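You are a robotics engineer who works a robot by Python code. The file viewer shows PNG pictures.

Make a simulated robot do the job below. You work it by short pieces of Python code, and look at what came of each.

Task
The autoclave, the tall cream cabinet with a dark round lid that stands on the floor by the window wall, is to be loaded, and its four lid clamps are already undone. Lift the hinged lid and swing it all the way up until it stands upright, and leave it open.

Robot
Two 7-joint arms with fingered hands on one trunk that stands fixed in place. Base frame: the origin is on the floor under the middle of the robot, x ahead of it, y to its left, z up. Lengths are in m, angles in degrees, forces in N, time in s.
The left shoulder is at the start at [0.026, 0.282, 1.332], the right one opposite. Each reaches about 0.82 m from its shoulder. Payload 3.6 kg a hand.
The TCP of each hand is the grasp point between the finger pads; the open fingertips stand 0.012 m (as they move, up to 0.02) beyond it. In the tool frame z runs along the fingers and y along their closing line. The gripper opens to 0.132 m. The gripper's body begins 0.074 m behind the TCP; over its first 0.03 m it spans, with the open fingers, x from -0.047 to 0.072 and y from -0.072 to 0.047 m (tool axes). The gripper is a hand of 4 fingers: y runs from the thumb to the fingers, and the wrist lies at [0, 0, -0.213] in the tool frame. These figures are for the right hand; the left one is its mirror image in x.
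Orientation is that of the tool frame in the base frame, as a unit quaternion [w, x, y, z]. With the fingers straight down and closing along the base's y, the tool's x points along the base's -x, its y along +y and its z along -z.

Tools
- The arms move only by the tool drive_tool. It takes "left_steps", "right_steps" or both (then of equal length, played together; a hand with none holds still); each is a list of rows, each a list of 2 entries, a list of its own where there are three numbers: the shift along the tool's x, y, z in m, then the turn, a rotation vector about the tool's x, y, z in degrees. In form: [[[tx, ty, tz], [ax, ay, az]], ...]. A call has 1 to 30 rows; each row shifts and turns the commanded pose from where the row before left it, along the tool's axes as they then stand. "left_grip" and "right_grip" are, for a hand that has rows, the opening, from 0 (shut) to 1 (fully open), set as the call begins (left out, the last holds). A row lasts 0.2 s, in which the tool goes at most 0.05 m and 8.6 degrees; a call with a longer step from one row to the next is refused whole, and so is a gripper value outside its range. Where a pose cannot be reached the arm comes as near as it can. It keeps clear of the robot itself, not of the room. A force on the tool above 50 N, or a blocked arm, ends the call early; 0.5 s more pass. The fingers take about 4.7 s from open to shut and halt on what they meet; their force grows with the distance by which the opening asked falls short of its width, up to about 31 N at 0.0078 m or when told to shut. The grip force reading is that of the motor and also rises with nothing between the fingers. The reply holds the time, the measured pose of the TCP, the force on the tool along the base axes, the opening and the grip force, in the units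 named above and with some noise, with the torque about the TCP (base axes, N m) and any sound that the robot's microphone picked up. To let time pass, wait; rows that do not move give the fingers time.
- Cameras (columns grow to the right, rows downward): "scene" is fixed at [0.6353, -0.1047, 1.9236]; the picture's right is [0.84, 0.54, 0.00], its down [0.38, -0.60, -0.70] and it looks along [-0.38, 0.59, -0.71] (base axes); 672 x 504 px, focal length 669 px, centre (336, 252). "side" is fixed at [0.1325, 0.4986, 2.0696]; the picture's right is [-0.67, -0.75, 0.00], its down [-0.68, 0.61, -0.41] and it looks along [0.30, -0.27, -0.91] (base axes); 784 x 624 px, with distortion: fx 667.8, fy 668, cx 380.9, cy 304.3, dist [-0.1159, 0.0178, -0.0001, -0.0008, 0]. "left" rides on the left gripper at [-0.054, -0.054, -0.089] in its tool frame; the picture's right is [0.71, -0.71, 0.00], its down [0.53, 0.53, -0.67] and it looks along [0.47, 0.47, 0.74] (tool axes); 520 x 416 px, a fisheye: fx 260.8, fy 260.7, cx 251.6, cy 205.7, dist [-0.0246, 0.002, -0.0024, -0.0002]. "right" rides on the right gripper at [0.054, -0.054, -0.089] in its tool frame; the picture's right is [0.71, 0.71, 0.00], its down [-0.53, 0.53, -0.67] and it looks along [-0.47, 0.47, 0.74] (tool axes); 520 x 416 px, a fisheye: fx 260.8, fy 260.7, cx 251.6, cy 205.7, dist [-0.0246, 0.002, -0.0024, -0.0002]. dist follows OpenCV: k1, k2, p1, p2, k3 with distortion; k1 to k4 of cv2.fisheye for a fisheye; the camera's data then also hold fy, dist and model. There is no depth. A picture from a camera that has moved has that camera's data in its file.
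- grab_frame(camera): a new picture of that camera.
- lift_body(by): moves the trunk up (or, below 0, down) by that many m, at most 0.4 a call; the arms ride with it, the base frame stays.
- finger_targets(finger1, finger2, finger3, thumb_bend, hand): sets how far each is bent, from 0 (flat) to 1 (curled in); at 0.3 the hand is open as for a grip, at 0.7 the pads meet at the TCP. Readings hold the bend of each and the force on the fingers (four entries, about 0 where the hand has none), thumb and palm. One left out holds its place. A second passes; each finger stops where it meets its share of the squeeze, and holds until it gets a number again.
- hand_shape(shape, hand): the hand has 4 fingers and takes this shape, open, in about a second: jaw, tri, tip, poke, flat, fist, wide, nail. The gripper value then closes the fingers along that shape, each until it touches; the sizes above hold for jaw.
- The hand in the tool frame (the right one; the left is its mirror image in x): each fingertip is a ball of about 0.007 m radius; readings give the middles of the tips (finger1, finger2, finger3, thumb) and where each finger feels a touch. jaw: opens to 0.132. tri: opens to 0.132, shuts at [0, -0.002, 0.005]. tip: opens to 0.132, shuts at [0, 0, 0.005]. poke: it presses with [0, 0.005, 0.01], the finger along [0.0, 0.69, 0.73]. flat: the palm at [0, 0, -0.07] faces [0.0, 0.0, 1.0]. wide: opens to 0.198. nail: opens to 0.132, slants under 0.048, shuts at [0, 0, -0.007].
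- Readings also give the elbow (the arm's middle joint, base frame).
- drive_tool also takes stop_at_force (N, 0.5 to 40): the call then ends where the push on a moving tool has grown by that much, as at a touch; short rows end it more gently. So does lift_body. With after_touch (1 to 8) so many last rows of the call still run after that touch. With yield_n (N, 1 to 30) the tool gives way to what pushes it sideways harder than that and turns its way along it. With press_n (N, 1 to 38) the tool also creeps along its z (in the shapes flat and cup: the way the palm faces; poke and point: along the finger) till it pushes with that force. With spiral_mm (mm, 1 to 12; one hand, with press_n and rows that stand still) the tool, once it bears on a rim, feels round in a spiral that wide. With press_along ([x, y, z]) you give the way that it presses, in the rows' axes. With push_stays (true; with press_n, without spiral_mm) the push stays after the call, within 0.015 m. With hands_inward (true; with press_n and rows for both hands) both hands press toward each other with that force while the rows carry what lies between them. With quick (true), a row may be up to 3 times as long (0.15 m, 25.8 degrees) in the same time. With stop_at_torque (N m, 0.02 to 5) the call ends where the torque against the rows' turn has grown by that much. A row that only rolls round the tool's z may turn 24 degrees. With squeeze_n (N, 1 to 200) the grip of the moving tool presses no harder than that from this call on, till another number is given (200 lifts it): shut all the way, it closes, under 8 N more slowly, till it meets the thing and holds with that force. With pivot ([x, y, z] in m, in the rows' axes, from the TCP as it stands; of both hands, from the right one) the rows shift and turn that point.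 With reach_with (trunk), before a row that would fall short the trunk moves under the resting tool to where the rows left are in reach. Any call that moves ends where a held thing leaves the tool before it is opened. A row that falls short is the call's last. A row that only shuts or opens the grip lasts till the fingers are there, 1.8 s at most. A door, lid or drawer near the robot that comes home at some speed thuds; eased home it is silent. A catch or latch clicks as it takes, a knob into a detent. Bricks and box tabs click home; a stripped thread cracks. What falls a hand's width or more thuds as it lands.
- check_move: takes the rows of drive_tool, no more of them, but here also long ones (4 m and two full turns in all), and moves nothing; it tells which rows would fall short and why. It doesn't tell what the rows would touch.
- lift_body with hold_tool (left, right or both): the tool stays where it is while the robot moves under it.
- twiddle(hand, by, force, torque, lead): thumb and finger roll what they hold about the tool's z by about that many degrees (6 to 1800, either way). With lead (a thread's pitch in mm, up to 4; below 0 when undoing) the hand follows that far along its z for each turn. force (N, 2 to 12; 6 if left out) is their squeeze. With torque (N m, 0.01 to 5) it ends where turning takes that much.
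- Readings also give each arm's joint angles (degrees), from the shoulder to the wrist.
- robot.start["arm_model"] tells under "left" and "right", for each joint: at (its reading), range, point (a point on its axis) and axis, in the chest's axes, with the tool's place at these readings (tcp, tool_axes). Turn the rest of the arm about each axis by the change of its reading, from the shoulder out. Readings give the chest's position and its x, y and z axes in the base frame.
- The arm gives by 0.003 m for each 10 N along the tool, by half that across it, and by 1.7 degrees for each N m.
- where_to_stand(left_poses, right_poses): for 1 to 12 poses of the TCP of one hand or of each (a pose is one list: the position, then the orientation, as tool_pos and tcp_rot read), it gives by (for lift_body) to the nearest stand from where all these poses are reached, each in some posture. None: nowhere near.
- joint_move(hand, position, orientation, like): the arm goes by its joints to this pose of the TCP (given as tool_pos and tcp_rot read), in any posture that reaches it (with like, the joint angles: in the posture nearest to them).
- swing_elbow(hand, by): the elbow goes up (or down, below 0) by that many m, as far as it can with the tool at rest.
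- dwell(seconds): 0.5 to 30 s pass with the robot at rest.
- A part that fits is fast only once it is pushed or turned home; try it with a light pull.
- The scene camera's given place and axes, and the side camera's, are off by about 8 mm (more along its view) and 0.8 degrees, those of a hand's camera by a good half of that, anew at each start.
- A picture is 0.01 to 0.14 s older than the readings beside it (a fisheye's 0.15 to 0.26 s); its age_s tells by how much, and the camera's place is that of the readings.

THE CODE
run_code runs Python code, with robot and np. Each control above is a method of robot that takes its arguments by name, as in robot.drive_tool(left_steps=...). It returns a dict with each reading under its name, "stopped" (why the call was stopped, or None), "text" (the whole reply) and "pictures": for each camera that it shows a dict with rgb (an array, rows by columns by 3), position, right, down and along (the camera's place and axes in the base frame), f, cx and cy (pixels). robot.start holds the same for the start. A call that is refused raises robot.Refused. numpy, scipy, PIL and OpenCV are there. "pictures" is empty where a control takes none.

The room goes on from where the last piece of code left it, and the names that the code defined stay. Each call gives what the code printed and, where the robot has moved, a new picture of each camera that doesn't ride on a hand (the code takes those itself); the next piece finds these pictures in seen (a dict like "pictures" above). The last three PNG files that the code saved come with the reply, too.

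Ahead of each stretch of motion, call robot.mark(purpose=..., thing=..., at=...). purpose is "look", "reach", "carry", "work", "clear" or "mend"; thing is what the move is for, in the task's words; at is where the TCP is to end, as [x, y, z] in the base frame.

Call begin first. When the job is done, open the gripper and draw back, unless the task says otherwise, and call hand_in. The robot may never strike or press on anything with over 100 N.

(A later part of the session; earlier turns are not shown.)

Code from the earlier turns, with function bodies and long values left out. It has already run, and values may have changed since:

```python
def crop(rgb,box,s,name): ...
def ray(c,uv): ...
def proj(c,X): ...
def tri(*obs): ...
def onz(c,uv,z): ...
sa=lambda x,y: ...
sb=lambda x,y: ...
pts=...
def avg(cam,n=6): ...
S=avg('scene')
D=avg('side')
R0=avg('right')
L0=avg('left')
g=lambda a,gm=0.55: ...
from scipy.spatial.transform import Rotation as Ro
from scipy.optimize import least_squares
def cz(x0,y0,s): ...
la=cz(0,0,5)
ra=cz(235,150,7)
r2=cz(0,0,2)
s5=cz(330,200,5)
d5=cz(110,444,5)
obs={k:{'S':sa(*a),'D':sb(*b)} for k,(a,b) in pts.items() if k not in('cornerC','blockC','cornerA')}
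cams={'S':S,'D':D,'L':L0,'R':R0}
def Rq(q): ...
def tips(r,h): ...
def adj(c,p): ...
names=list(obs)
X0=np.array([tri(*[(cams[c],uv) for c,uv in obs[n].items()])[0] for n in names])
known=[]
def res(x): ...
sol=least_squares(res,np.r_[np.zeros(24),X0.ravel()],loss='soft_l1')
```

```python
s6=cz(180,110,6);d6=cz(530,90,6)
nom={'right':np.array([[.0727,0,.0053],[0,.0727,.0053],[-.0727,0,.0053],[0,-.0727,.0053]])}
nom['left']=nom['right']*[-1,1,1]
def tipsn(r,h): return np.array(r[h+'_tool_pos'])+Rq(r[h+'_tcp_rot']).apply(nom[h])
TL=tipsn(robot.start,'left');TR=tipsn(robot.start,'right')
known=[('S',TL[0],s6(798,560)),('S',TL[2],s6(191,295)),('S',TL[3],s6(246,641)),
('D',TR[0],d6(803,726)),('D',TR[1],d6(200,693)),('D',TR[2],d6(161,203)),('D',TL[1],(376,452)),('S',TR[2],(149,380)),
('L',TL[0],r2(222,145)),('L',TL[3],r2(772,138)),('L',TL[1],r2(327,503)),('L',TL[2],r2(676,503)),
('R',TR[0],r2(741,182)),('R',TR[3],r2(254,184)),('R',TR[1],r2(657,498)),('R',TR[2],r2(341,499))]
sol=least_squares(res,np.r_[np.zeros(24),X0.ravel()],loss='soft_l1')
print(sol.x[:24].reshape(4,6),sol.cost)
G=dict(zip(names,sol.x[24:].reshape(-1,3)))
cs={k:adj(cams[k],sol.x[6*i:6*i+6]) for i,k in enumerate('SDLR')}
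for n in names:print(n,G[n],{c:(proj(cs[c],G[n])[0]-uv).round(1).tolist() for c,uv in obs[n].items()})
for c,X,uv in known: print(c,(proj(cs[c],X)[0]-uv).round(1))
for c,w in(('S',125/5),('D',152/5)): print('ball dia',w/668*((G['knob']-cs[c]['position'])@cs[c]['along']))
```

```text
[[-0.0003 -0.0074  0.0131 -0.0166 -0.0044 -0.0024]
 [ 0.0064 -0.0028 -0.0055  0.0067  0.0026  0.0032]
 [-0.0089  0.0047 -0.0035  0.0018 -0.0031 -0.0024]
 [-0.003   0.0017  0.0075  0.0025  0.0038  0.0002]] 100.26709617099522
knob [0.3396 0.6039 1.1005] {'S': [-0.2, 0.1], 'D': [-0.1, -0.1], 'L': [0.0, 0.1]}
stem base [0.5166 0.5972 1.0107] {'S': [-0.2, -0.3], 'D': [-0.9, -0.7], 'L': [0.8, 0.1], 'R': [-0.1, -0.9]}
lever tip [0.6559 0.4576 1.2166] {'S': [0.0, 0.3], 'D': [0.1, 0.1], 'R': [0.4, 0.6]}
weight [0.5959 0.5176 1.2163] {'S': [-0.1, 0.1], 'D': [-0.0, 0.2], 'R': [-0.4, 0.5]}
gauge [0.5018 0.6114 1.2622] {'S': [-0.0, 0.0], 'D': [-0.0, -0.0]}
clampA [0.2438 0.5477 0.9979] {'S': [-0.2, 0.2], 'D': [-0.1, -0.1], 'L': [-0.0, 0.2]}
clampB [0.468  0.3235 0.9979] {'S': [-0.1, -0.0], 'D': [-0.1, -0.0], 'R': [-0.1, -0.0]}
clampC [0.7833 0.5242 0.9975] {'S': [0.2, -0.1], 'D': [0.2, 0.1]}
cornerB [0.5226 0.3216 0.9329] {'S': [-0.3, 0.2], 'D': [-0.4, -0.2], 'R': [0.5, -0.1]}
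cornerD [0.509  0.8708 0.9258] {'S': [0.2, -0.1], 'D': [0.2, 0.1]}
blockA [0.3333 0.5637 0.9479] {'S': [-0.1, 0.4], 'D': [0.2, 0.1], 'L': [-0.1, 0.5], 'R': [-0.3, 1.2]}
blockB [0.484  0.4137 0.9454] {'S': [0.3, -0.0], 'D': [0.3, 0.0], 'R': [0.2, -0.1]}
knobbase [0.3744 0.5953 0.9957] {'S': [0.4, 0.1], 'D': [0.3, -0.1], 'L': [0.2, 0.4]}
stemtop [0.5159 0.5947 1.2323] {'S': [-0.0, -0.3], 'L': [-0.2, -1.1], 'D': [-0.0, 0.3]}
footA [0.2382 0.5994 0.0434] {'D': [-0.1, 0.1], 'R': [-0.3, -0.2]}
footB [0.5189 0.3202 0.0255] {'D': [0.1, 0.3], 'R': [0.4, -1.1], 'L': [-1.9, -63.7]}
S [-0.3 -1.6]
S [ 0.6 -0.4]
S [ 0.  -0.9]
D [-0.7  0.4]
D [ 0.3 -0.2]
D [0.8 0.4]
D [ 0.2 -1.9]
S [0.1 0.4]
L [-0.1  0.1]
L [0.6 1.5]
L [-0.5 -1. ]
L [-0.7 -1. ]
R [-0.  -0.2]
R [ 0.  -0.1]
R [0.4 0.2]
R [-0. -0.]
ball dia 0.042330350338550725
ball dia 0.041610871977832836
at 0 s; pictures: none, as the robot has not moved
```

```python
obs['footA']['L']=obs['footB'].pop('L')
sol=least_squares(res,sol.x,loss='soft_l1')
G=dict(zip(names,sol.x[24:].reshape(-1,3)))
CP={k:sol.x[6*i:6*i+6].copy() for i,k in enumerate('SDLR')}
cs={k:adj(cams[k],CP[k]) for k in 'SDLR'}
print(sol.cost,G['knob'],G['stem base'])
rimS=[sa(*p) for p in[(248,500),(256,580),(310,680),(400,752),(500,790),(600,802),(700,790),(780,748),(835,680),(490,304),(380,326),(290,395)]]
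rimD=[sb(*p) for p in[(530,278),(400,290),(260,377),(166,600),(200,765),(350,880),(440,896),(550,878),(720,745),(772,580),(745,425),(650,312)]]
def rr(p):
    return [np.linalg.norm(onz(cs[c],uv,p[2])[:2]-p[:2])-p[3] for c,L in(('S',rimS),('D',rimD)) for uv in L]
s2=least_squares(rr,[.516,.597,.97,.175]);print('rim',s2.x,np.abs(s2.fun).max())
print('counter',[onz(cs['S'],uv,.9) for uv in[(198,248),(222,190),(150,253)]])
f=np.array([-1,1,0])/2**.5;w=np.array([1,1,0])/2**.5;Z=np.array([0,0,1.])
K=G['knob'].copy();C=np.r_[s2.x[:2],0];H=C-.18*f+.96*Z
def rows_from(p,R,poses):
    out=[]
    for p2,R2 in poses:
        out.append([R.inv().apply(p2-p).tolist(),np.degrees((R.inv()*R2).as_rotvec()).tolist()]);p,R=p2,R2
    return out
p0=np.array(robot.start['left_tool_pos']);Rs=Rq(robot.start['left_tcp_rot'])
for tilt in(10,20,30):
    Rg=Ro.from_rotvec(-f*np.radians(90-tilt))*Rs
    zt=Rg.apply([0,0,1]);pg=K+.012*zt
    poses=[(pg-.08*zt,Rg),(pg,Rg)]
    for a in range(10,111,10):
        r=Ro.from_rotvec(w*np.radians(a));poses.append((H+r.apply(pg-H),r*Rg))
    print(tilt,zt,poses[-3][0],robot.check_move(left_steps=rows_from(p0,Rs,poses))['text'])
```

```text
19.353773184437856 [0.3394 0.6038 1.1011] [0.5165 0.5974 1.0112]
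rim [0.5158 0.595  0.982  0.1708] 0.0033481962806776178
counter [array([-0.1559,  0.5675,  0.9   ]), array([-0.2325,  0.7425,  0.9   ]), array([-0.2331,  0.5012,  0.9   ])]
10 [ 0.6975  0.6955 -0.1723] [0.6659 0.2939 1.271 ] left hand would fall short: row 1, 2, 3, 4, 5, 7, 8, 9, 10, 11, 12, 13 (row 1: joint 4 at its end (1 is at the shoulder); short by 0.242 m and 50.0 degrees; no clear posture reaches the last pose from here; it does with the tool turned by [-7.0, 7.0, -28.0] degrees about the base axes; with reach_with the robot looks for a place from which the rows are in reach)
left fingertips at the last pose, as now bent (base frame): [[0.764, 0.215, 1.138], [0.789, 0.19, 1.235], [0.709, 0.245, 1.27], [0.684, 0.27, 1.173]]
20 [ 0.6658  0.6638 -0.3407] [0.6641 0.295  1.271 ] left hand would fall short: row 1, 2, 3, 4, 7, 8, 9, 10, 11, 12, 13 (row 1: joint 4 at its end (1 is at the shoulder); short by 0.22 m and 40.0 degrees; no clear posture reaches the last pose from here; with reach_with the robot looks for a place from which the rows are in reach)
left fingertips at the last pose, as now bent (base frame): [[0.766, 0.224, 1.14], [0.792, 0.2, 1.237], [0.702, 0.239, 1.27], [0.677, 0.264, 1.173]]
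30 [ 0.6139  0.6119 -0.4988] [0.6622 0.2957 1.271 ] left hand would fall short: row 1, 2, 3, 12, 13 (row 1: joint 4 at its end (1 is at the shoulder); short by 0.185 m and 30.0 degrees; no clear posture reaches the last pose from here; with reach_with the robot looks for a place from which the rows are in reach)
left fingertips at the last pose, as now bent (base frame): [[0.767, 0.233, 1.142], [0.792, 0.208, 1.239], [0.696, 0.231, 1.27], [0.671, 0.256, 1.173]]
at 0 s; pictures: scene, side
```

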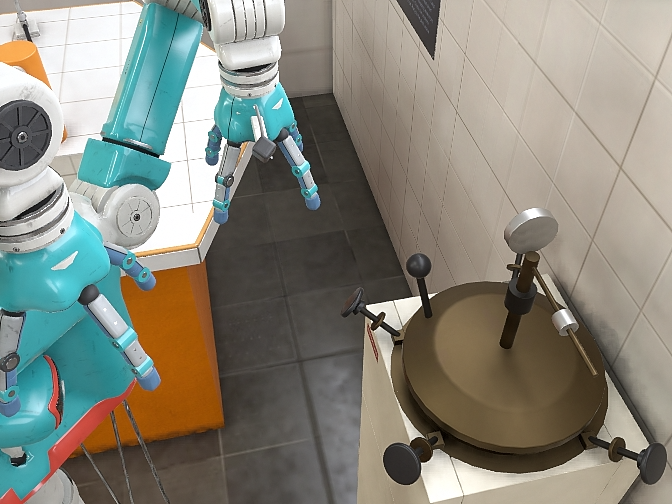

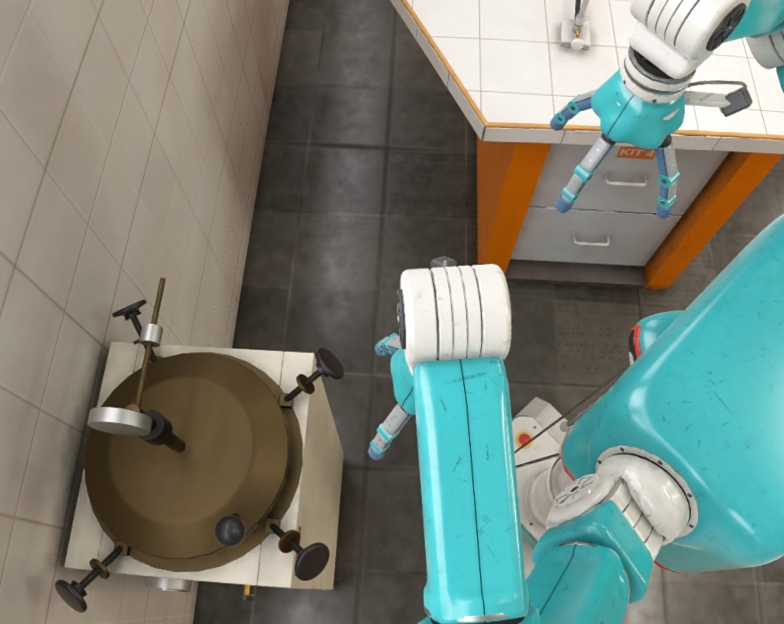

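```python
AM=robot.start['arm_model']['left'];q0=np.array(AM['at']);rng=np.array(AM['range']);PT=np.array(AM['point']);AX=np.array(AM['axis']);AX/=np.linalg.norm(AX,axis=1)[:,None]
chest=np.array(robot.start['chest position']);CA=np.array(robot.start['chest axes']).T
TA=np.array(AM['tool_axes']).T
def rod(a,t):
    Kx=np.array([[0,-a[2],a[1]],[a[2],0,-a[0]],[-a[1],a[0],0]]);return np.eye(3)+np.sin(t)*Kx+(1-np.cos(t))*Kx@Kx
def fk(q,dz=0):
    R=CA.copy();t=chest+[0,0,dz];ps=[];ax=[]
    for i in range(7):
        ps.append(R@PT[i]+t);ax.append(R@AX[i])
        r=rod(AX[i],np.radians(q[i]-q0[i]));t=t+R@(PT[i]-r@PT[i]);R=R@r
    return R@np.array(AM['tcp'])+t,R@TA,np.array(ps),np.array(ax)
mid=rng.mean(1);half=(rng[:,1]-rng[:,0])/2
def ik(p,R,q,dz=0,n=60,null=0.):
    q=np.array(q,float);Rm=R.as_matrix()
    for it in range(n):
        t,M,ps,ax=fk(q,dz)
        e=np.r_[p-t,.3*Ro.from_matrix(Rm@M.T).as_rotvec()]
        if np.linalg.norm(e)<2e-4 and it>2:break
        J=np.vstack([np.cross(ax,t-ps).T,.3*ax.T])
        Ji=J.T@np.linalg.inv(J@J.T+1e-4*np.eye(6))
        d=Ji@e
        if it<3:d+=(np.eye(7)-Ji@J)@(-null*((q-mid)/half)**5)
        d*=min(1,.4/max(1e-9,np.abs(d).max()))
        q=np.clip(q+np.degrees(d),rng[:,0],rng[:,1])
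    return q,np.linalg.norm(e)
t,M,ps,ax=fk(q0);print(t,ps)
for a in(2,30,60,90,120,135,144):
    q=q0.copy();q[3]=a;ps=fk(q)[2];print(a,np.linalg.norm(ps[5]-ps[1]))
rs=np.random.RandomState(0)
for tilt in(20,35):
    Rg=Ro.from_rotvec(-f*np.radians(90-tilt))*Rs
    zt=Rg.apply([0,0,1]);pg=K+.012*zt
    sols=[]
    for i in range(40):
        q,e=ik(pg,Rg,mid+half*rs.uniform(-.8,.8,7))
        if e<1e-3:sols.append(q)
    sols.sort(key=lambda q:q[1])
    print(tilt)
    for q in sols:print(q.round(),fk(q)[2][3])
```

```text
[0.2362 0.3444 1.4361] [[0.0198 0.2143 1.3305]
 [0.0253 0.2821 1.3313]
 [0.014  0.3505 1.3941]
 [0.0102 0.4998 1.5561]
 [0.086  0.461  1.602 ]
 [0.2361 0.3445 1.649 ]
 [0.2362 0.3445 1.594 ]]
2 0.6008791996791267
30 0.5946336472522301
60 0.5488595082199155
90 0.4657694577094346
120 0.35108700411240984
135 0.2843253426431319
144 0.24192623100060331
20
[ 36. -18.  87. 130.  12. -62.  -4.] [0.1924 0.1958 1.0792]
[ 36. -18.  87. 130.  12. -62.  -4.] [0.1919 0.196  1.0789]
[ 35. -18.  86. 130.  11. -62.  -3.] [0.1884 0.197  1.0764]
[ 25. -17.  74. 130.   9. -60.   8.] [0.151  0.2113 1.0528]
[ 56. -16. 109. 130.  15. -66. -24.] [0.2607 0.1878 1.1404]
[ 59. -15. 112. 130.  15. -67. -27.] [0.269  0.1887 1.1499]
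[ 15. -13.  63. 130.   6. -59.  20.] [0.1104 0.2333 1.0338]
[ 14. -12.  62. 130.   6. -58.  21.] [0.1052 0.2363 1.0319]
[  7.  -9.  55. 130.   4. -58.  30.] [0.0762 0.2568 1.0232]
[  6.  -8.  54. 130.   4. -58.  32.] [0.0717 0.2605 1.0221]
[  5.  -7.  52. 130.   3. -58.  34.] [0.0638 0.2668 1.0206]
[  4.  -6.  51. 130.   3. -58.  35.] [0.0606 0.2695 1.0201]
[ -2.  -1.  45. 129.   0. -57.  45.] [0.0305 0.297  1.0178]
[ -7.   5.  38. 129.  -2. -57.  56.] [0.0014 0.3287 1.0213]
[ -8.   6.  38. 129.  -2. -57.  57.] [-0.0016  0.3324  1.0221]
[ 90.  12. 147. 129.  13. -78. -71.] [0.3517 0.2705 1.3194]
[-27.  51.  11. 128. -12. -65. 117.] [-0.0787  0.5236  1.1547]
[-29.  64.   5. 128. -12. -67. 132.] [-0.0676  0.5583  1.2082]
[-12.  99. -32. 129.  -9. -75. 172.] [0.0275 0.5938 1.3617]
[  90.   99. -147.  129.  -13.  -79. -169.] [0.0982 0.5769 1.4165]
[  89.   99. -147.  129.  -13.  -79. -170.] [0.0976 0.5771 1.4162]
[165. 121. 147. 124. -16. -73. 172.] [0.0249 0.584  1.3653]
[165. 121. 147. 124. -16. -73. 172.] [0.0248 0.584  1.3652]
35
[ 46. -12.  89. 131.  -7. -79.  -2.] [0.2392 0.2199 1.1073]
[ 51. -12.  94. 131.  -8. -78.  -8.] [0.2573 0.2146 1.1265]
[ 55. -11.  99. 130.  -8. -78. -12.] [0.2709 0.2118 1.1426]
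[ 36. -11.  79. 130.  -6. -80.   7.] [0.2066 0.2333 1.0788]
[ 28.  -9.  70. 130.  -5. -81.  16.] [0.1736 0.2512 1.0565]
[ 67.  -8. 111. 130.  -9. -76. -24.] [0.3035 0.2109 1.1899]
[ 26.  -8.  68. 130.  -4. -81.  18.] [0.1654 0.2563 1.0518]
[ 25.  -7.  67. 130.  -4. -81.  19.] [0.1622 0.2584 1.0501]
[ 17.  -4.  59. 130.  -3. -82.  29.] [0.1281 0.2823 1.0353]
[  4.   7.  46. 129.   1. -82.  47.] [0.0633 0.3392 1.0254]
[  3.   8.  45. 129.   1. -82.  48.] [0.0581 0.3445 1.0258]
[  2.   9.  43. 129.   2. -82.  51.] [0.0498 0.3531 1.0268]
[102.  23. 147. 129. -10. -67. -78.] [0.3467 0.3075 1.4058]
[-19.  44.  22. 128.  11. -77.  95.] [-0.0504  0.5057  1.1217]
[ 102.  110. -147.  129.    5.  -60.  170.] [0.0426 0.5808 1.4228]
[ 102.  110. -147.  129.    5.  -60.  170.] [0.0426 0.5808 1.4228]
[ 102.  110. -147.  129.    5.  -60.  170.] [0.0426 0.5808 1.4228]
[  88.  111. -132.  130.    6.  -60.  170.] [0.0425 0.5812 1.4226]
[  80.  111. -125.  130.    6.  -60.  171.] [0.0425 0.5814 1.4225]
[ 15. 111. -57. 130.  11. -60. 171.] [0.0421 0.5815 1.422 ]
[ 31. 111. -73. 130.  10. -60. 171.] [0.0423 0.5817 1.4221]
[ 26. 111. -68. 130.  10. -60. 171.] [0.0422 0.5817 1.4221]
at 0 s; pictures: none, as the robot has not moved
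```

```python
def grasp(tilt,yaw,roll):
    R=Ro.from_rotvec(-Z*np.radians(yaw))*Ro.from_rotvec(-f*np.radians(90-tilt))*Rs*Ro.from_rotvec([0,0,np.radians(roll)])
    return K+.012*R.apply([0,0,1]),R
def swing(pg,Rg,a):
    r=Ro.from_rotvec(w*np.radians(a));return H+r.apply(pg-H),r*Rg
import time;t0=time.time()
out=[]
for tilt in(8,):
  for yaw in(0,15,30,45):
    for roll in(0,90,180,270):
        pg,Rg=grasp(tilt,yaw,roll)
        seenq=[]
        for i in range(14):
            q,e=ik(pg,Rg,np.array([rs.uniform(-30,20),rs.uniform(10,110),rs.uniform(-20,60),120,rs.uniform(-120,120),rs.choice([-60,60]),rs.uniform(-120,120)]),n=40)
            if e>1e-3 or any(np.abs(q-s).max()<15 for s in seenq):continue
            seenq.append(q);qs=[q];ok=0
            for a in range(10,101,10):
                q2,e=ik(*swing(pg,Rg,a),qs[-1],null=.1,n=20)
                if e>2e-3:break
                qs.append(q2);ok=a
            qs=np.array(qs);mg=np.minimum(qs-rng[:,0],rng[:,1]-qs).min()
            out.append((ok,round(mg),round(np.linalg.norm(q-q0)),tilt,yaw,roll,q.round(),qs[-1].round(),fk(q)[2][3].round(2)))
print(time.time()-t0)
for o in sorted([o for o in out if o[0]>=90 and o[1]>=8],key=lambda o:o[2])[:45]:print(*o)
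```

```text
1.6737713813781738
90 12 148 8 45 180 [-23.  26.  43. 108. -87.  41. -10.] [  90.   34.  -70.   58. -134.  100.   38.] [-0.09  0.43  1.08]
90 11 152 8 45 270 [ -19.   22.   47.  108.  -91.   47. -100.] [  90.   34.  -68.   57. -135.  100.  -52.] [-0.07  0.42  1.06]
90 10 154 8 45 90 [-45.  66.  15. 106.  52.  16. -30.] [  88.   33.  -65.   57.   42. -102.  -53.] [-0.12  0.56  1.25]
90 12 177 8 45 270 [ -46.   68.   13.  106. -122.  -18.  -34.] [  91.   34.  -71.   57. -132.   99.  -51.] [-0.11  0.56  1.26]
90 11 186 8 45 0 [-48.  75.  10. 106.  71.  25.  47.] [  89.   33.  -65.   57.   43. -101.   37.] [-0.1   0.57  1.29]
100 8 194 8 30 0 [ -32.   34.   29.  116. -135.   15. -135.] [  93.   14.  -85.   30. -141.   90. -145.] [-0.13  0.46  1.11]
100 10 196 8 0 180 [-19.  15.  25. 125. -21. -41. -94.] [  69.    9.  -43.   44.  -40.  -90. -148.] [-0.06  0.37  1.04]
90 9 196 8 45 90 [-18.  22.  47. 108. -91.  48.  80.] [  88.   33.  -64.   57. -139.  102.  126.] [-0.07  0.41  1.06]
100 10 197 8 0 90 [-18.  14.  26. 125. -21. -41.  -6.] [ 66.   5. -30.  44. -53. -86. -62.] [-0.06  0.37  1.04]
100 9 202 8 0 90 [ -6.  -4.  42. 126.  -1. -36. -43.] [ 64.  -1. -12.  43. -70. -80. -66.] [0.01 0.28 1.02]
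90 12 202 8 45 180 [ -47.   71.   11.  106. -115.  -21.   50.] [  91.   34.  -71.   58. -132.   99.   39.] [-0.11  0.57  1.28]
100 9 212 8 0 180 [  -9.   -1.   39.  126.   -5.  -37. -126.] [  66.    5.  -31.   44.  -52.  -87. -152.] [-0.01  0.29  1.02]
100 9 224 8 0 0 [  0. -10.  50. 126.   8. -37.  31.] [ 63.  -4.  -5.  43. -77. -77.  23.] [0.04 0.25 1.02]
90 10 228 8 45 0 [-23.  27.  42. 108.  94. -40. -10.] [  88.   33.  -63.   57.   41. -102.   36.] [-0.09  0.43  1.08]
100 8 229 8 0 0 [-22.  24.  19. 125. 153.  46. -80.] [  67.    7.  -35.   44.  132.   88. -151.] [-0.08  0.41  1.06]
100 9 229 8 0 0 [-13.   4.  34. 125. -11. -38.  66.] [ 64.   2. -20.  43. -62. -83.  26.] [-0.03  0.32  1.02]
90 9 233 8 45 90 [ -18.   21.   48.  108.   89.  -48. -100.] [  87.   32.  -61.   57.   38. -103.  -55.] [-0.06  0.41  1.06]
100 8 238 8 0 270 [-21.  19.  22. 125. 156.  43.   3.] [ 65.   3. -24.  43. 122.  84. -64.] [-0.07  0.39  1.05]
100 10 240 8 0 0 [-21.  20.  22. 125. -25. -44.  94.] [ 67.   7. -34.  44. -48. -88.  29.] [-0.07  0.4   1.05]
90 10 283 8 45 90 [ -44.   62.   17.  106. -142.  -13.  162.] [  89.   34.  -68.   57. -135.  101.  128.] [-0.12  0.55  1.24]
100 9 287 8 0 270 [-14.   5.  33. 125. -13. -38. 158.] [ 64.  -1. -14.  43. -68. -80. 114.] [-0.03  0.33  1.02]
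at 0 s; pictures: none, as the robot has not moved
```

```python
SH=fk(q0)[2][1]
def approach(pg,Rg,n=12,back=.06,up=.03):
    zt=Rg.apply([0,0,1]);pp=pg-back*zt+up*Z
    a=p0-.213*Rs.apply([0,0,1])-SH;b=pp-.213*zt-SH
    la_,lb=np.linalg.norm(a),np.linalg.norm(b);axs=np.cross(a,b);ang=np.arctan2(np.linalg.norm(axs),a@b);axs/=np.linalg.norm(axs)
    rv=(Rg*Rs.inv()).as_rotvec();out=[]
    for s in np.linspace(0,1,n+1)[1:]:
        W=SH+Ro.from_rotvec(axs*ang*s).apply(a/la_)*(la_+(lb-la_)*s)
        R=Ro.from_rotvec(rv*s)*Rs
        out.append((W+.213*R.apply([0,0,1]),R))
    return out
for tilt in(10,):
  for yaw in(0,15,30):
    for roll in(0,90,180,270):
        pg,Rg=grasp(tilt,yaw,roll)
        poses=approach(pg,Rg,9)+[(pg,Rg)]+[swing(pg,Rg,a) for a in range(10,101,10)]
        r=robot.check_move(left_steps=rows_from(p0,Rs,poses))
        print(tilt,yaw,roll,r['text'].split('\n')[0][:230])
print(r.keys())
```

```text
10 0 0 left hand would fall short: row 7, 8, 9, 10, 11, 12, 15, 16, 17, 18, 19, 20 (row 7: joint 5 at its end (1 is at the shoulder); short by 0.006 m and 2.0 degrees; another posture of the arm reaches the last pose; with reach_with the
10 0 90 left hand would fall short: row 8, 9, 10, 11, 12, 15, 16, 17, 18, 19, 20 (row 8: joint 5 at its end (1 is at the shoulder); short by 0.015 m and 8.0 degrees; another posture of the arm reaches the last pose; with reach_with the ro
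10 0 180 left hand would fall short: row 9, 10, 11, 15, 16, 17, 18, 19, 20 (row 9: joint 1, 2 at its end (1 is at the shoulder); short by 0.013 m and 3.0 degrees; another posture of the arm reaches the last pose; with reach_with the robot 
10 0 270 left hand would fall short: row 7, 8, 9, 10, 11, 12, 13, 14, 15 (row 7: joint 5 at its end (1 is at the shoulder); short by 0.009 m and 4.0 degrees; another posture of the arm reaches the last pose; with reach_with the robot looks
10 15 0 left hand would fall short: row 12, 13, 14, 15, 16, 17, 18, 19, 20 (row 12: joint 5, 7 at its end (1 is at the shoulder); short by 0.035 m and 6.0 degrees; another posture of the arm reaches the last pose; with reach_with the robo
10 15 90 left hand would fall short: row 7, 8, 9, 10, 11, 12, 13, 14, 18, 19, 20 (row 7: joint 5 at its end (1 is at the shoulder); short by 0.019 m and 10.0 degrees; another posture of the arm reaches the last pose; with reach_with the ro
10 15 180 every row is in reach
10 15 270 left hand would fall short: row 12, 13, 14, 15, 16, 17, 18, 19, 20 (row 12: joint 5 at its end (1 is at the shoulder); short by 0.03 m and 5.0 degrees; another posture of the arm reaches the last pose; with reach_with the robot lo
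10 30 0 every row is in reach
10 30 90 left hand would fall short: row 7, 8, 9, 10, 11, 12, 13, 17, 18, 19, 20 (row 7: joint 2, 5 at its end (1 is at the shoulder); short by 0.004 m and 2.0 degrees; another posture of the arm reaches the last pose; with reach_with the 
10 30 180 every row is in reach
10 30 270 every row is in reach
dict_keys(['stopped', 'text', 'every row is in reach', 'left fingertips at the last pose, as now bent (base frame)', 'pictures'])
at 0 s; pictures: scene, side
```

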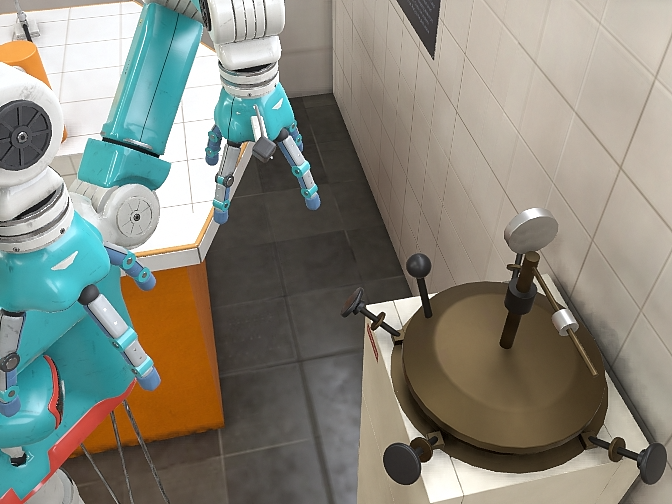

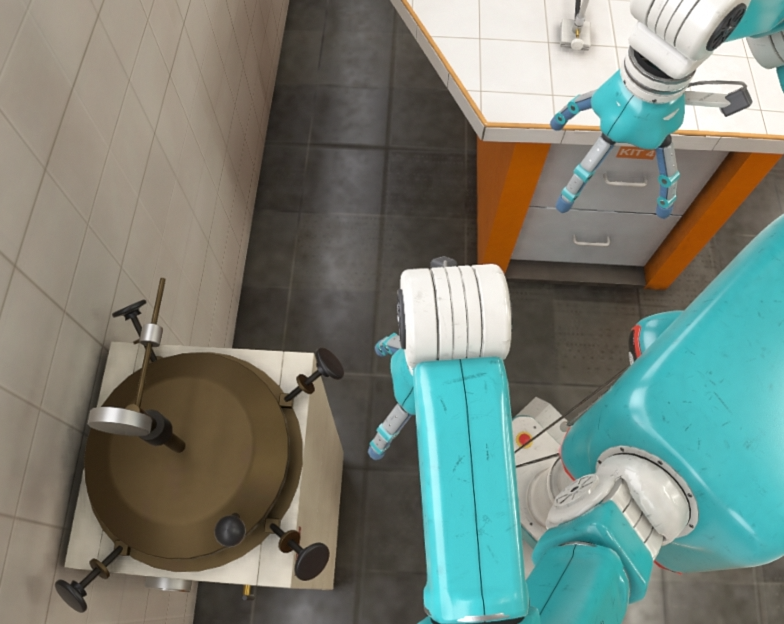

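```python
for roll in(0,270,180):
  for tilt,yaw in((6,30),(14,30),(10,25),(10,35),(8,30)):
        pg,Rg=grasp(tilt,yaw,roll)
        poses=approach(pg,Rg,16)+[(pg,Rg)]+[swing(pg,Rg,a) for a in list(range(10,101,10))+[105,110]]
        r=robot.check_move(left_steps=rows_from(p0,Rs,poses))
        print(tilt,yaw,roll,r['text'].split('\n')[0][:170])
for roll in(0,270):
    pg,Rg=grasp(10,30,roll)
    poses=approach(pg,Rg,16)+[(pg,Rg)]+[swing(pg,Rg,a) for a in range(10,101,10)]
    q=q0
    for p,R in poses:
        q,e=ik(p,R,q,null=.1);print(p.round(3),q.round(),fk(q)[2][3].round(2),round(e,3))
```

```text
6 30 0 left hand would fall short: row 28, 29 (row 28: the arm is stretched; short by 0.013 m and 2.0 degrees; no clear posture reaches the last pose from here; it does with the
14 30 0 left hand would fall short: row 27, 28, 29 (row 27: the arm is stretched; short by 0.009 m and 1.0 degrees; no clear posture reaches the last pose from here; with reach_w
10 25 0 left hand would fall short: row 28, 29 (row 28: the arm is stretched; short by 0.02 m and 3.0 degrees; no clear posture reaches the last pose from here; it does with the 
10 35 0 left hand would fall short: row 28, 29 (row 28: the arm is stretched; short by 0.032 m and 5.0 degrees; no clear posture reaches the last pose from here; with reach_with 
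8 30 0 left hand would fall short: row 28, 29 (row 28: the arm is stretched; short by 0.019 m and 3.0 degrees; no clear posture reaches the last pose from here; it does with the
6 30 270 left hand would fall short: row 28, 29 (row 28: the arm is stretched; short by 0.012 m and 2.0 degrees; no clear posture reaches the last pose from here; it does with the
14 30 270 left hand would fall short: row 27, 28, 29 (row 27: the arm is stretched; short by 0.007 m and 1.0 degrees; no clear posture reaches the last pose from here; with reach_w
10 25 270 left hand would fall short: row 28, 29 (row 28: the arm is stretched; short by 0.018 m and 3.0 degrees; no clear posture reaches the last pose from here; it does with the
10 35 270 left hand would fall short: row 28, 29 (row 28: the arm is stretched; short by 0.03 m and 5.0 degrees; no clear posture reaches the last pose from here; with reach_with t
8 30 270 left hand would fall short: row 28, 29 (row 28: the arm is stretched; short by 0.018 m and 3.0 degrees; no clear posture reaches the last pose from here; it does with the
6 30 180 left hand would fall short: row 28, 29 (row 28: the arm is stretched; short by 0.01 m and 2.0 degrees; no clear posture reaches the last pose from here; it does with the 
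14 30 180 left hand would fall short: row 27, 28, 29 (row 27: the arm is stretched; short by 0.007 m and 1.0 degrees; no clear posture reaches the last pose from here; with reach_w
10 25 180 left hand would fall short: row 28, 29 (row 28: the arm is stretched; short by 0.018 m and 3.0 degrees; no clear posture reaches the last pose from here; it does with the
10 35 180 left hand would fall short: row 28, 29 (row 28: the arm is stretched; short by 0.03 m and 5.0 degrees; no clear posture reaches the last pose from here; with reach_with t
8 30 180 left hand would fall short: row 28, 29 (row 28: the arm is stretched; short by 0.017 m and 3.0 degrees; no clear posture reaches the last pose from here; it does with the
[0.263 0.388 1.416] [ 18. 127.  20. 113. -44. 103. -56.] [0.02 0.53 1.53] 0.0
[0.286 0.429 1.394] [ 24. 117.  14. 114. -57. 106. -59.] [0.03 0.55 1.49] 0.0
[0.305 0.468 1.371] [ 23. 101.  21. 115. -73. 115. -60.] [0.06 0.58 1.41] 0.0
[0.322 0.503 1.347] [ 11.  94.  31. 116. -85. 115. -68.] [0.06 0.59 1.37] 0.0
[0.335 0.535 1.323] [  2.  88.  38. 117. -94. 110. -76.] [0.05 0.59 1.34] 0.0
[0.345 0.562 1.299] [  -6.   83.   42.  117. -102.  104.  -83.] [0.03 0.59 1.31] 0.0
[0.353 0.585 1.276] [ -12.   78.   45.  118. -109.   97.  -89.] [0.01 0.59 1.29] 0.0
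[0.357 0.604 1.253] [ -17.   73.   46.  119. -114.   89.  -94.] [-0.01  0.59  1.26] 0.0
[0.358 0.618 1.232] [ -21.   68.   46.  120. -119.   81.  -99.] [-0.03  0.58  1.24] 0.0
[0.356 0.628 1.212] [ -24.   62.   45.  122. -124.   73. -103.] [-0.05  0.57  1.22] 0.0
[0.352 0.632 1.194] [ -27.   57.   45.  123. -127.   65. -108.] [-0.07  0.55  1.19] 0.0
[0.345 0.633 1.179] [ -29.   51.   44.  124. -130.   57. -113.] [-0.09  0.53  1.17] 0.0
[0.335 0.629 1.165] [ -32.   45.   43.  125. -132.   49. -118.] [-0.11  0.51  1.15] 0.0
[0.323 0.62  1.154] [ -34.   39.   42.  126. -132.   41. -124.] [-0.13  0.48  1.14] 0.0
[0.309 0.608 1.145] [ -38.   34.   40.  127. -130.   32. -130.] [-0.15  0.46  1.13] 0.0
[0.294 0.592 1.139] [ -43.   31.   37.  128. -128.   21. -136.] [-0.18  0.44  1.14] 0.0
[0.351 0.607 1.099] [ -31.   33.   30.  117. -133.   20. -138.] [-0.12  0.45  1.11] 0.0
[0.371 0.587 1.15 ] [ -23.   32.   35.  127. -144.   42. -135.] [-0.08  0.46  1.09] 0.0
[0.397 0.56  1.195] [ -15.   40.   33.  133. -152.   61. -130.] [-0.03  0.49  1.11] 0.0
[0.429 0.529 1.233] [  -3.   52.   24.  135. -156.   78. -125.] [0.03 0.54 1.15] 0.0
[0.464 0.493 1.263] [  14.   64.    7.  132. -155.   91. -119.] [0.1  0.56 1.21] 0.0
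[0.503 0.454 1.283] [  37.   69.  -16.  125. -152.  100. -117.] [0.17 0.55 1.27] 0.0
[0.544 0.414 1.294] [  57.   65.  -36.  115. -152.  106. -119.] [0.24 0.52 1.31] 0.0
[0.585 0.373 1.294] [  71.   57.  -51.  102. -151.  109. -123.] [0.29 0.47 1.34] 0.0
[0.626 0.332 1.285] [  82.   47.  -65.   85. -148.  107. -127.] [0.32 0.41 1.36] 0.0
[0.665 0.293 1.265] [  90.   33.  -77.   64. -144.  102. -133.] [0.35 0.33 1.37] 0.0
[0.701 0.257 1.236] [  93.    9.  -86.   20. -140.   88. -148.] [0.34 0.2  1.35] 0.0
[0.266 0.374 1.416] [ 18. 127.  20. 113. -42. 101. -51.] [0.02 0.52 1.53] 0.0
[0.29  0.404 1.394] [ 24. 117.  14. 114. -52. 100. -48.] [0.03 0.55 1.49] 0.0
[0.312 0.432 1.371] [ 24. 100.  20. 116. -66. 108. -42.] [0.06 0.58 1.41] 0.0
[0.331 0.458 1.348] [ 15.  92.  29. 116. -76. 109. -43.] [0.07 0.59 1.36] 0.0
[0.346 0.483 1.324] [  6.  86.  36. 117. -84. 105. -46.] [0.06 0.59 1.33] 0.0
[0.358 0.506 1.301] [ -1.  80.  40. 118. -91. 100. -48.] [0.04 0.59 1.3 ] 0.0
[0.366 0.526 1.278] [ -7.  75.  43. 119. -97.  93. -50.] [0.02 0.59 1.27] 0.0
[0.371 0.544 1.256] [ -11.   70.   45.  120. -102.   87.  -51.] [0.   0.58 1.24] 0.0
[0.372 0.559 1.235] [ -15.   64.   45.  121. -106.   81.  -53.] [-0.02  0.57  1.21] 0.0
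[0.37  0.572 1.215] [ -18.   57.   46.  122. -111.   75.  -54.] [-0.04  0.55  1.19] 0.0
[0.365 0.582 1.197] [ -20.   51.   46.  123. -114.   69.  -55.] [-0.05  0.53  1.16] 0.0
[0.356 0.589 1.181] [ -22.   44.   46.  124. -117.   63.  -57.] [-0.07  0.51  1.13] 0.0
[0.344 0.593 1.168] [ -24.   37.   47.  125. -119.   57.  -59.] [-0.09  0.48  1.11] 0.0
[0.33  0.595 1.156] [ -25.   30.   47.  127. -120.   52.  -62.] [-0.1   0.45  1.09] 0.0
[0.313 0.595 1.146] [ -27.   23.   48.  128. -119.   46.  -65.] [-0.11  0.41  1.08] 0.0
[0.294 0.592 1.139] [ -29.   16.   48.  129. -116.   40.  -70.] [-0.13  0.38  1.07] 0.0
[0.351 0.607 1.099] [ -20.   17.   42.  118. -120.   37.  -74.] [-0.08  0.39  1.05] 0.0
[0.371 0.587 1.15 ] [ -15.   21.   42.  127. -138.   52.  -62.] [-0.04  0.41  1.05] 0.0
[0.397 0.56  1.195] [  -6.   28.   38.  133. -150.   69.  -55.] [0.01 0.45 1.06] 0.0
[0.429 0.529 1.233] [   4.   38.   28.  135. -158.   84.  -50.] [0.07 0.49 1.1 ] 0.0
[0.464 0.493 1.263] [  17.   49.   13.  132. -162.   97.  -44.] [0.13 0.52 1.15] 0.0
[0.503 0.454 1.283] [  34.   57.   -6.  125. -161.  105.  -40.] [0.19 0.52 1.21] 0.0
[0.544 0.414 1.294] [  51.   57.  -26.  115. -160.  110.  -38.] [0.24 0.5  1.27] 0.0
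[0.585 0.373 1.294] [  66.   52.  -42.  102. -158.  112.  -39.] [0.29 0.46 1.31] 0.0
[0.626 0.332 1.285] [  78.   44.  -57.   85. -155.  110.  -42.] [0.33 0.41 1.34] 0.0
[0.665 0.293 1.265] [  86.   32.  -69.   64. -151.  104.  -46.] [0.35 0.33 1.35] 0.0
[0.701 0.257 1.236] [  92.    9.  -80.   21. -146.   89.  -59.] [0.34 0.2  1.34] 0.0
at 0 s; pictures: scene, side
```

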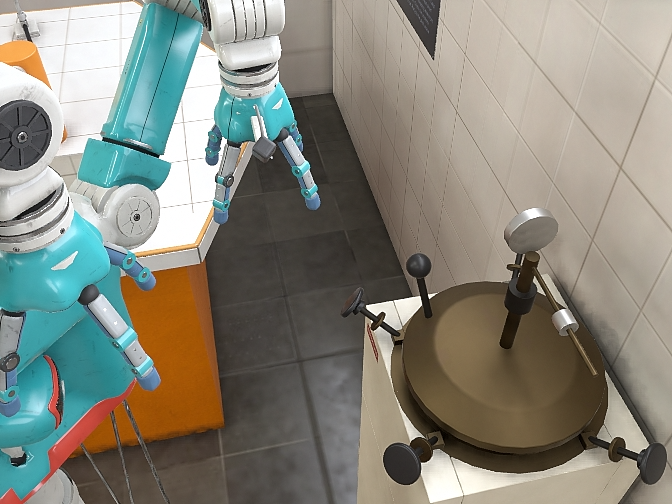

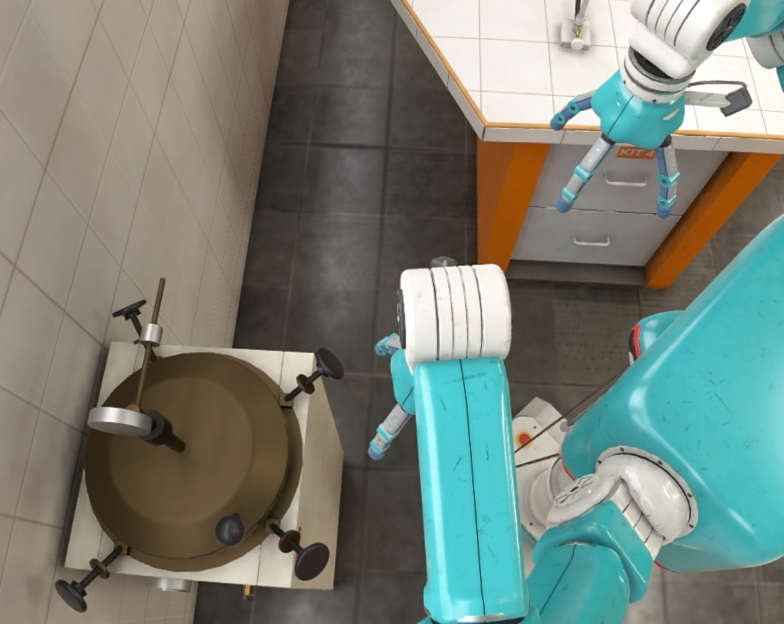

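```python
def segd(X,a,b):
    t=np.clip((X-a)@(b-a)/((b-a)@(b-a)),0,1);return np.linalg.norm(X-a-t*(b-a))
def clear(p,R,rt):
    o={}
    for n,X,rad in(('ball',K,.021),('gauge',G['gauge'],.045),('clampA',G['clampA'],.032),('stem',(G['stem base']+G['stemtop'])/2,.03)):
        x=R.inv().apply(X-p);d=[segd(x,np.array([0,0,-.11]),np.array([0,0,-.22]))-.05]
        for u in([1,0],[-1,0],[0,1],[0,-1]):
            u=np.array(u);d.append(segd(x,np.r_[.037*u,-.075],np.r_[rt*u,.005])-.01)
        o[n]=round(min(d)-rad,3)
    return o
pg,Rg=grasp(8,30,270);zt=Rg.apply([0,0,1]);pg=K+.015*zt
pp=pg-.035*zt+.055*Z
rv=(Rg*Rs.inv()).as_rotvec();print(np.degrees(np.linalg.norm(rv)))
def appr(n):
    c1=np.array([.33,.48,1.36]);c2=np.array([.325,.59,1.27]);out=[]
    for s in np.linspace(0,1,n+1)[1:]:
        p=(1-s)**3*p0+3*s*(1-s)**2*c1+3*s*s*(1-s)*c2+s**3*pp
        out.append((p,Ro.from_rotvec(rv*s*.88)*Rs))
    return out
AP=appr(18)
def lin(a,b,n):
    r=(b[1]*a[1].inv()).as_rotvec()
    return [(a[0]+(b[0]-a[0])*s,Ro.from_rotvec(r*s)*a[1]) for s in np.linspace(0,1,n+1)[1:]]
q=q0
for p,R in AP+lin(AP[-1],(pg,Rg),4):
    q,e=ik(p,R,q,null=.1);print(p.round(3),q.round(),fk(q)[2][3].round(2),round(e,3),clear(p,R,.06))
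poses=AP+[(pg,Rg)]+[swing(pg,Rg,a) for a in range(10,101,10)]
print(robot.check_move(left_steps=rows_from(p0,Rs,poses))['text'])
```

```text
98.30297856488323
[0.252 0.366 1.424] [ 19. 128.  21. 113. -39. 102. -50.] [0.01 0.52 1.53] 0.0 {'ball': np.float64(0.343), 'gauge': np.float64(0.292), 'clampA': np.float64(0.393), 'stem': np.float64(0.389)}
[0.265 0.388 1.41 ] [ 26. 120.  16. 115. -46. 103. -47.] [0.02 0.55 1.5 ] 0.0 {'ball': np.float64(0.318), 'gauge': np.float64(0.264), 'clampA': np.float64(0.374), 'stem': np.float64(0.364)}
[0.276 0.409 1.397] [ 34. 104.  16. 117. -57. 112. -39.] [0.06 0.58 1.43] 0.0 {'ball': np.float64(0.294), 'gauge': np.float64(0.238), 'clampA': np.float64(0.356), 'stem': np.float64(0.341)}
[0.286 0.43  1.383] [ 22.  96.  30. 118. -64. 115. -38.] [0.07 0.59 1.39] 0.0 {'ball': np.float64(0.27), 'gauge': np.float64(0.213), 'clampA': np.float64(0.338), 'stem': np.float64(0.319)}
[0.294 0.45  1.369] [ 13.  91.  39. 119. -71. 115. -39.] [0.06 0.59 1.36] 0.0 {'ball': np.float64(0.248), 'gauge': np.float64(0.19), 'clampA': np.float64(0.32), 'stem': np.float64(0.298)}
[0.301 0.468 1.355] [  6.  87.  46. 120. -76. 113. -41.] [0.05 0.59 1.34] 0.0 {'ball': np.float64(0.226), 'gauge': np.float64(0.169), 'clampA': np.float64(0.3), 'stem': np.float64(0.279)}
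[0.307 0.486 1.341] [ -1.  83.  51. 121. -81. 109. -44.] [0.04 0.59 1.31] 0.0 {'ball': np.float64(0.205), 'gauge': np.float64(0.149), 'clampA': np.float64(0.279), 'stem': np.float64(0.262)}
[0.312 0.503 1.326] [ -7.  78.  55. 123. -86. 105. -46.] [0.02 0.59 1.29] 0.0 {'ball': np.float64(0.184), 'gauge': np.float64(0.132), 'clampA': np.float64(0.259), 'stem': np.float64(0.246)}
[0.315 0.519 1.311] [-12.  74.  58. 124. -90. 100. -48.] [-0.    0.59  1.27] 0.0 {'ball': np.float64(0.165), 'gauge': np.float64(0.118), 'clampA': np.float64(0.239), 'stem': np.float64(0.232)}
[0.318 0.534 1.295] [-16.  69.  59. 125. -94.  95. -50.] [-0.02  0.58  1.25] 0.0 {'ball': np.float64(0.145), 'gauge': np.float64(0.107), 'clampA': np.float64(0.221), 'stem': np.float64(0.219)}
[0.32  0.547 1.279] [-19.  64.  59. 126. -97.  90. -52.] [-0.04  0.57  1.23] 0.0 {'ball': np.float64(0.127), 'gauge': np.float64(0.099), 'clampA': np.float64(0.203), 'stem': np.float64(0.207)}
[0.321 0.559 1.263] [ -21.   59.   59.  127. -101.   85.  -53.] [-0.05  0.56  1.2 ] 0.0 {'ball': np.float64(0.109), 'gauge': np.float64(0.094), 'clampA': np.float64(0.185), 'stem': np.float64(0.197)}
[0.322 0.57  1.247] [ -23.   54.   58.  128. -105.   80.  -55.] [-0.06  0.55  1.18] 0.0 {'ball': np.float64(0.092), 'gauge': np.float64(0.093), 'clampA': np.float64(0.169), 'stem': np.float64(0.189)}
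[0.322 0.579 1.23 ] [ -23.   49.   57.  128. -108.   75.  -57.] [-0.07  0.53  1.16] 0.0 {'ball': np.float64(0.076), 'gauge': np.float64(0.095), 'clampA': np.float64(0.153), 'stem': np.float64(0.182)}
[0.322 0.586 1.213] [ -24.   43.   55.  128. -111.   70.  -59.] [-0.08  0.51  1.14] 0.0 {'ball': np.float64(0.06), 'gauge': np.float64(0.1), 'clampA': np.float64(0.137), 'stem': np.float64(0.174)}
[0.322 0.592 1.195] [ -24.   37.   54.  128. -114.   65.  -61.] [-0.09  0.48  1.11] 0.0 {'ball': np.float64(0.044), 'gauge': np.float64(0.107), 'clampA': np.float64(0.122), 'stem': np.float64(0.165)}
[0.321 0.596 1.177] [ -24.   31.   53.  128. -116.   59.  -64.] [-0.09  0.46  1.09] 0.0 {'ball': np.float64(0.03), 'gauge': np.float64(0.117), 'clampA': np.float64(0.108), 'stem': np.float64(0.157)}
[0.32  0.599 1.159] [ -23.   25.   51.  127. -117.   54.  -68.] [-0.09  0.43  1.08] 0.0 {'ball': np.float64(0.02), 'gauge': np.float64(0.125), 'clampA': np.float64(0.095), 'stem': np.float64(0.151)}
[0.329 0.601 1.144] [ -22.   22.   49.  125. -118.   50.  -70.] [-0.08  0.41  1.06] 0.0 {'ball': np.float64(0.013), 'gauge': np.float64(0.123), 'clampA': np.float64(0.086), 'stem': np.float64(0.138)}
[0.337 0.603 1.129] [ -20.   19.   48.  122. -119.   46.  -73.] [-0.08  0.4   1.06] 0.0 {'ball': np.float64(0.013), 'gauge': np.float64(0.122), 'clampA': np.float64(0.075), 'stem': np.float64(0.126)}
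[0.345 0.605 1.114] [ -19.   16.   46.  120. -118.   42.  -77.] [-0.07  0.39  1.05] 0.0 {'ball': np.float64(0.016), 'gauge': np.float64(0.123), 'clampA': np.float64(0.056), 'stem': np.float64(0.115)}
[0.354 0.608 1.099] [ -18.   14.   45.  117. -117.   38.  -81.] [-0.06  0.38  1.04] 0.0 {'ball': np.float64(0.021), 'gauge': np.float64(0.126), 'clampA': np.float64(0.037), 'stem': np.float64(0.105)}
every row is in reach
left fingertips at the last pose, as now bent (base frame): [[0.766, 0.246, 1.262], [0.687, 0.307, 1.287], [0.639, 0.282, 1.2], [0.718, 0.22, 1.175]]
at 0 s; pictures: scene, side
```

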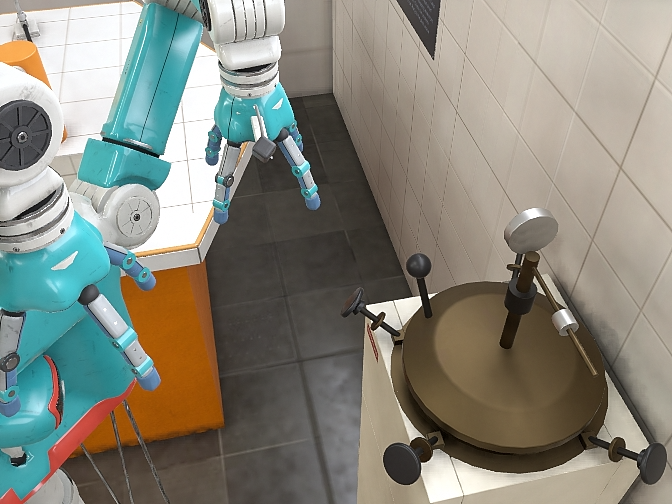

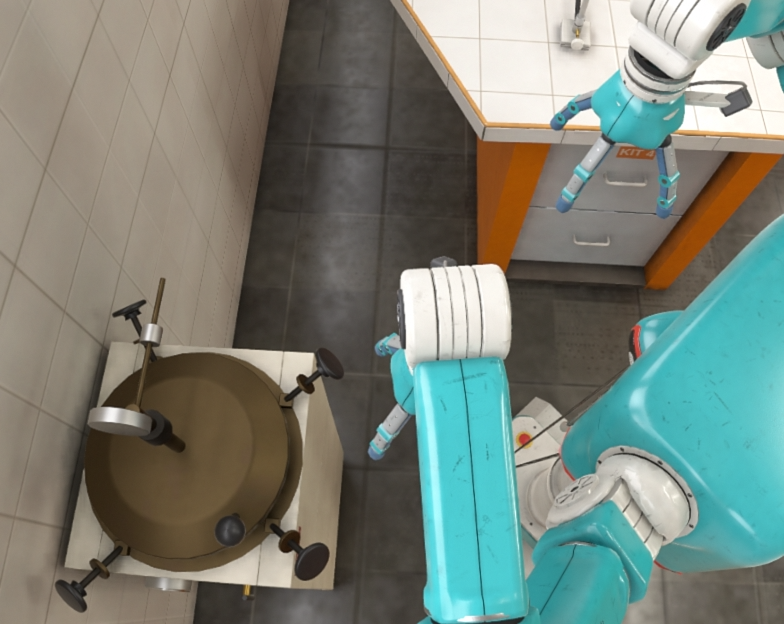

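```python
cmd=[p0,Rs]
def go(poses,**kw):
    r=robot.drive_tool(left_steps=rows_from(cmd[0],cmd[1],poses),**kw)
    cmd[:]=poses[-1]
    show(r);return r
def show(r):
    print('stopped:',r['stopped'])
    print('\n'.join(l for l in r['text'].split('\n') if not l.startswith('right_')))
robot.mark(purpose='reach',thing='knob of the autoclave lid',at=pg.tolist())
r=go(AP[:17],left_grip=.8)
print(cmd[0],np.degrees((Rq(r['left_tcp_rot'])*cmd[1].inv()).as_rotvec()))
L1=avg('left',2)
print(proj(L1,K))
crop(L1['rgb'],(0,0,520,416),2,'a.png')
```

```text
stopped: None
time_s: 4.5
left_tool_pos: [0.3191, 0.5969, 1.1777]
left_tcp_rot: [0.547, -0.327, 0.757, -0.145]
left_wrist_force: [0.2, -1.0, 0.5]
left_wrist_torque: [0.0, 0.0, 0.0]
left_width: 0.1027
left_grasp_force: 0.1
left_shape: jaw
left_bend: [0.38, 0.38, 0.38, 0.39]
left_finger forces: [0.0, 0.1, 0.1, 0.0, 0.1, 0.0]
left_fingertips: [[-0.059, 0.0002, 0.0047], [-0.0004, 0.0588, 0.0049], [0.0587, 0.0003, 0.0051], [0.0006, -0.0591, 0.0046]]
left_joint angles: [-17.9, 26.5, 56.3, 128.4, -116.8, 67.1, -68.2]
left_elbow: [-0.0636, 0.4407, 1.0746]
left joints allow a turn about the tool's z of: [180.0, -270.0]
trunk travel left (down, up): [-0.607, 0.068]
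chest position: [0.0012, 0.0003, 1.3313]
chest axes: [[1.0, -0.0001, -0.0017], [0.0001, 1.0, -0.0001], [0.0017, 0.0001, 1.0]]
[0.321  0.5963 1.1772] [0.0922 0.3088 0.1918]
[[255.5353 224.2542]]
at 4 s; pictures: scene, side, a.png
```

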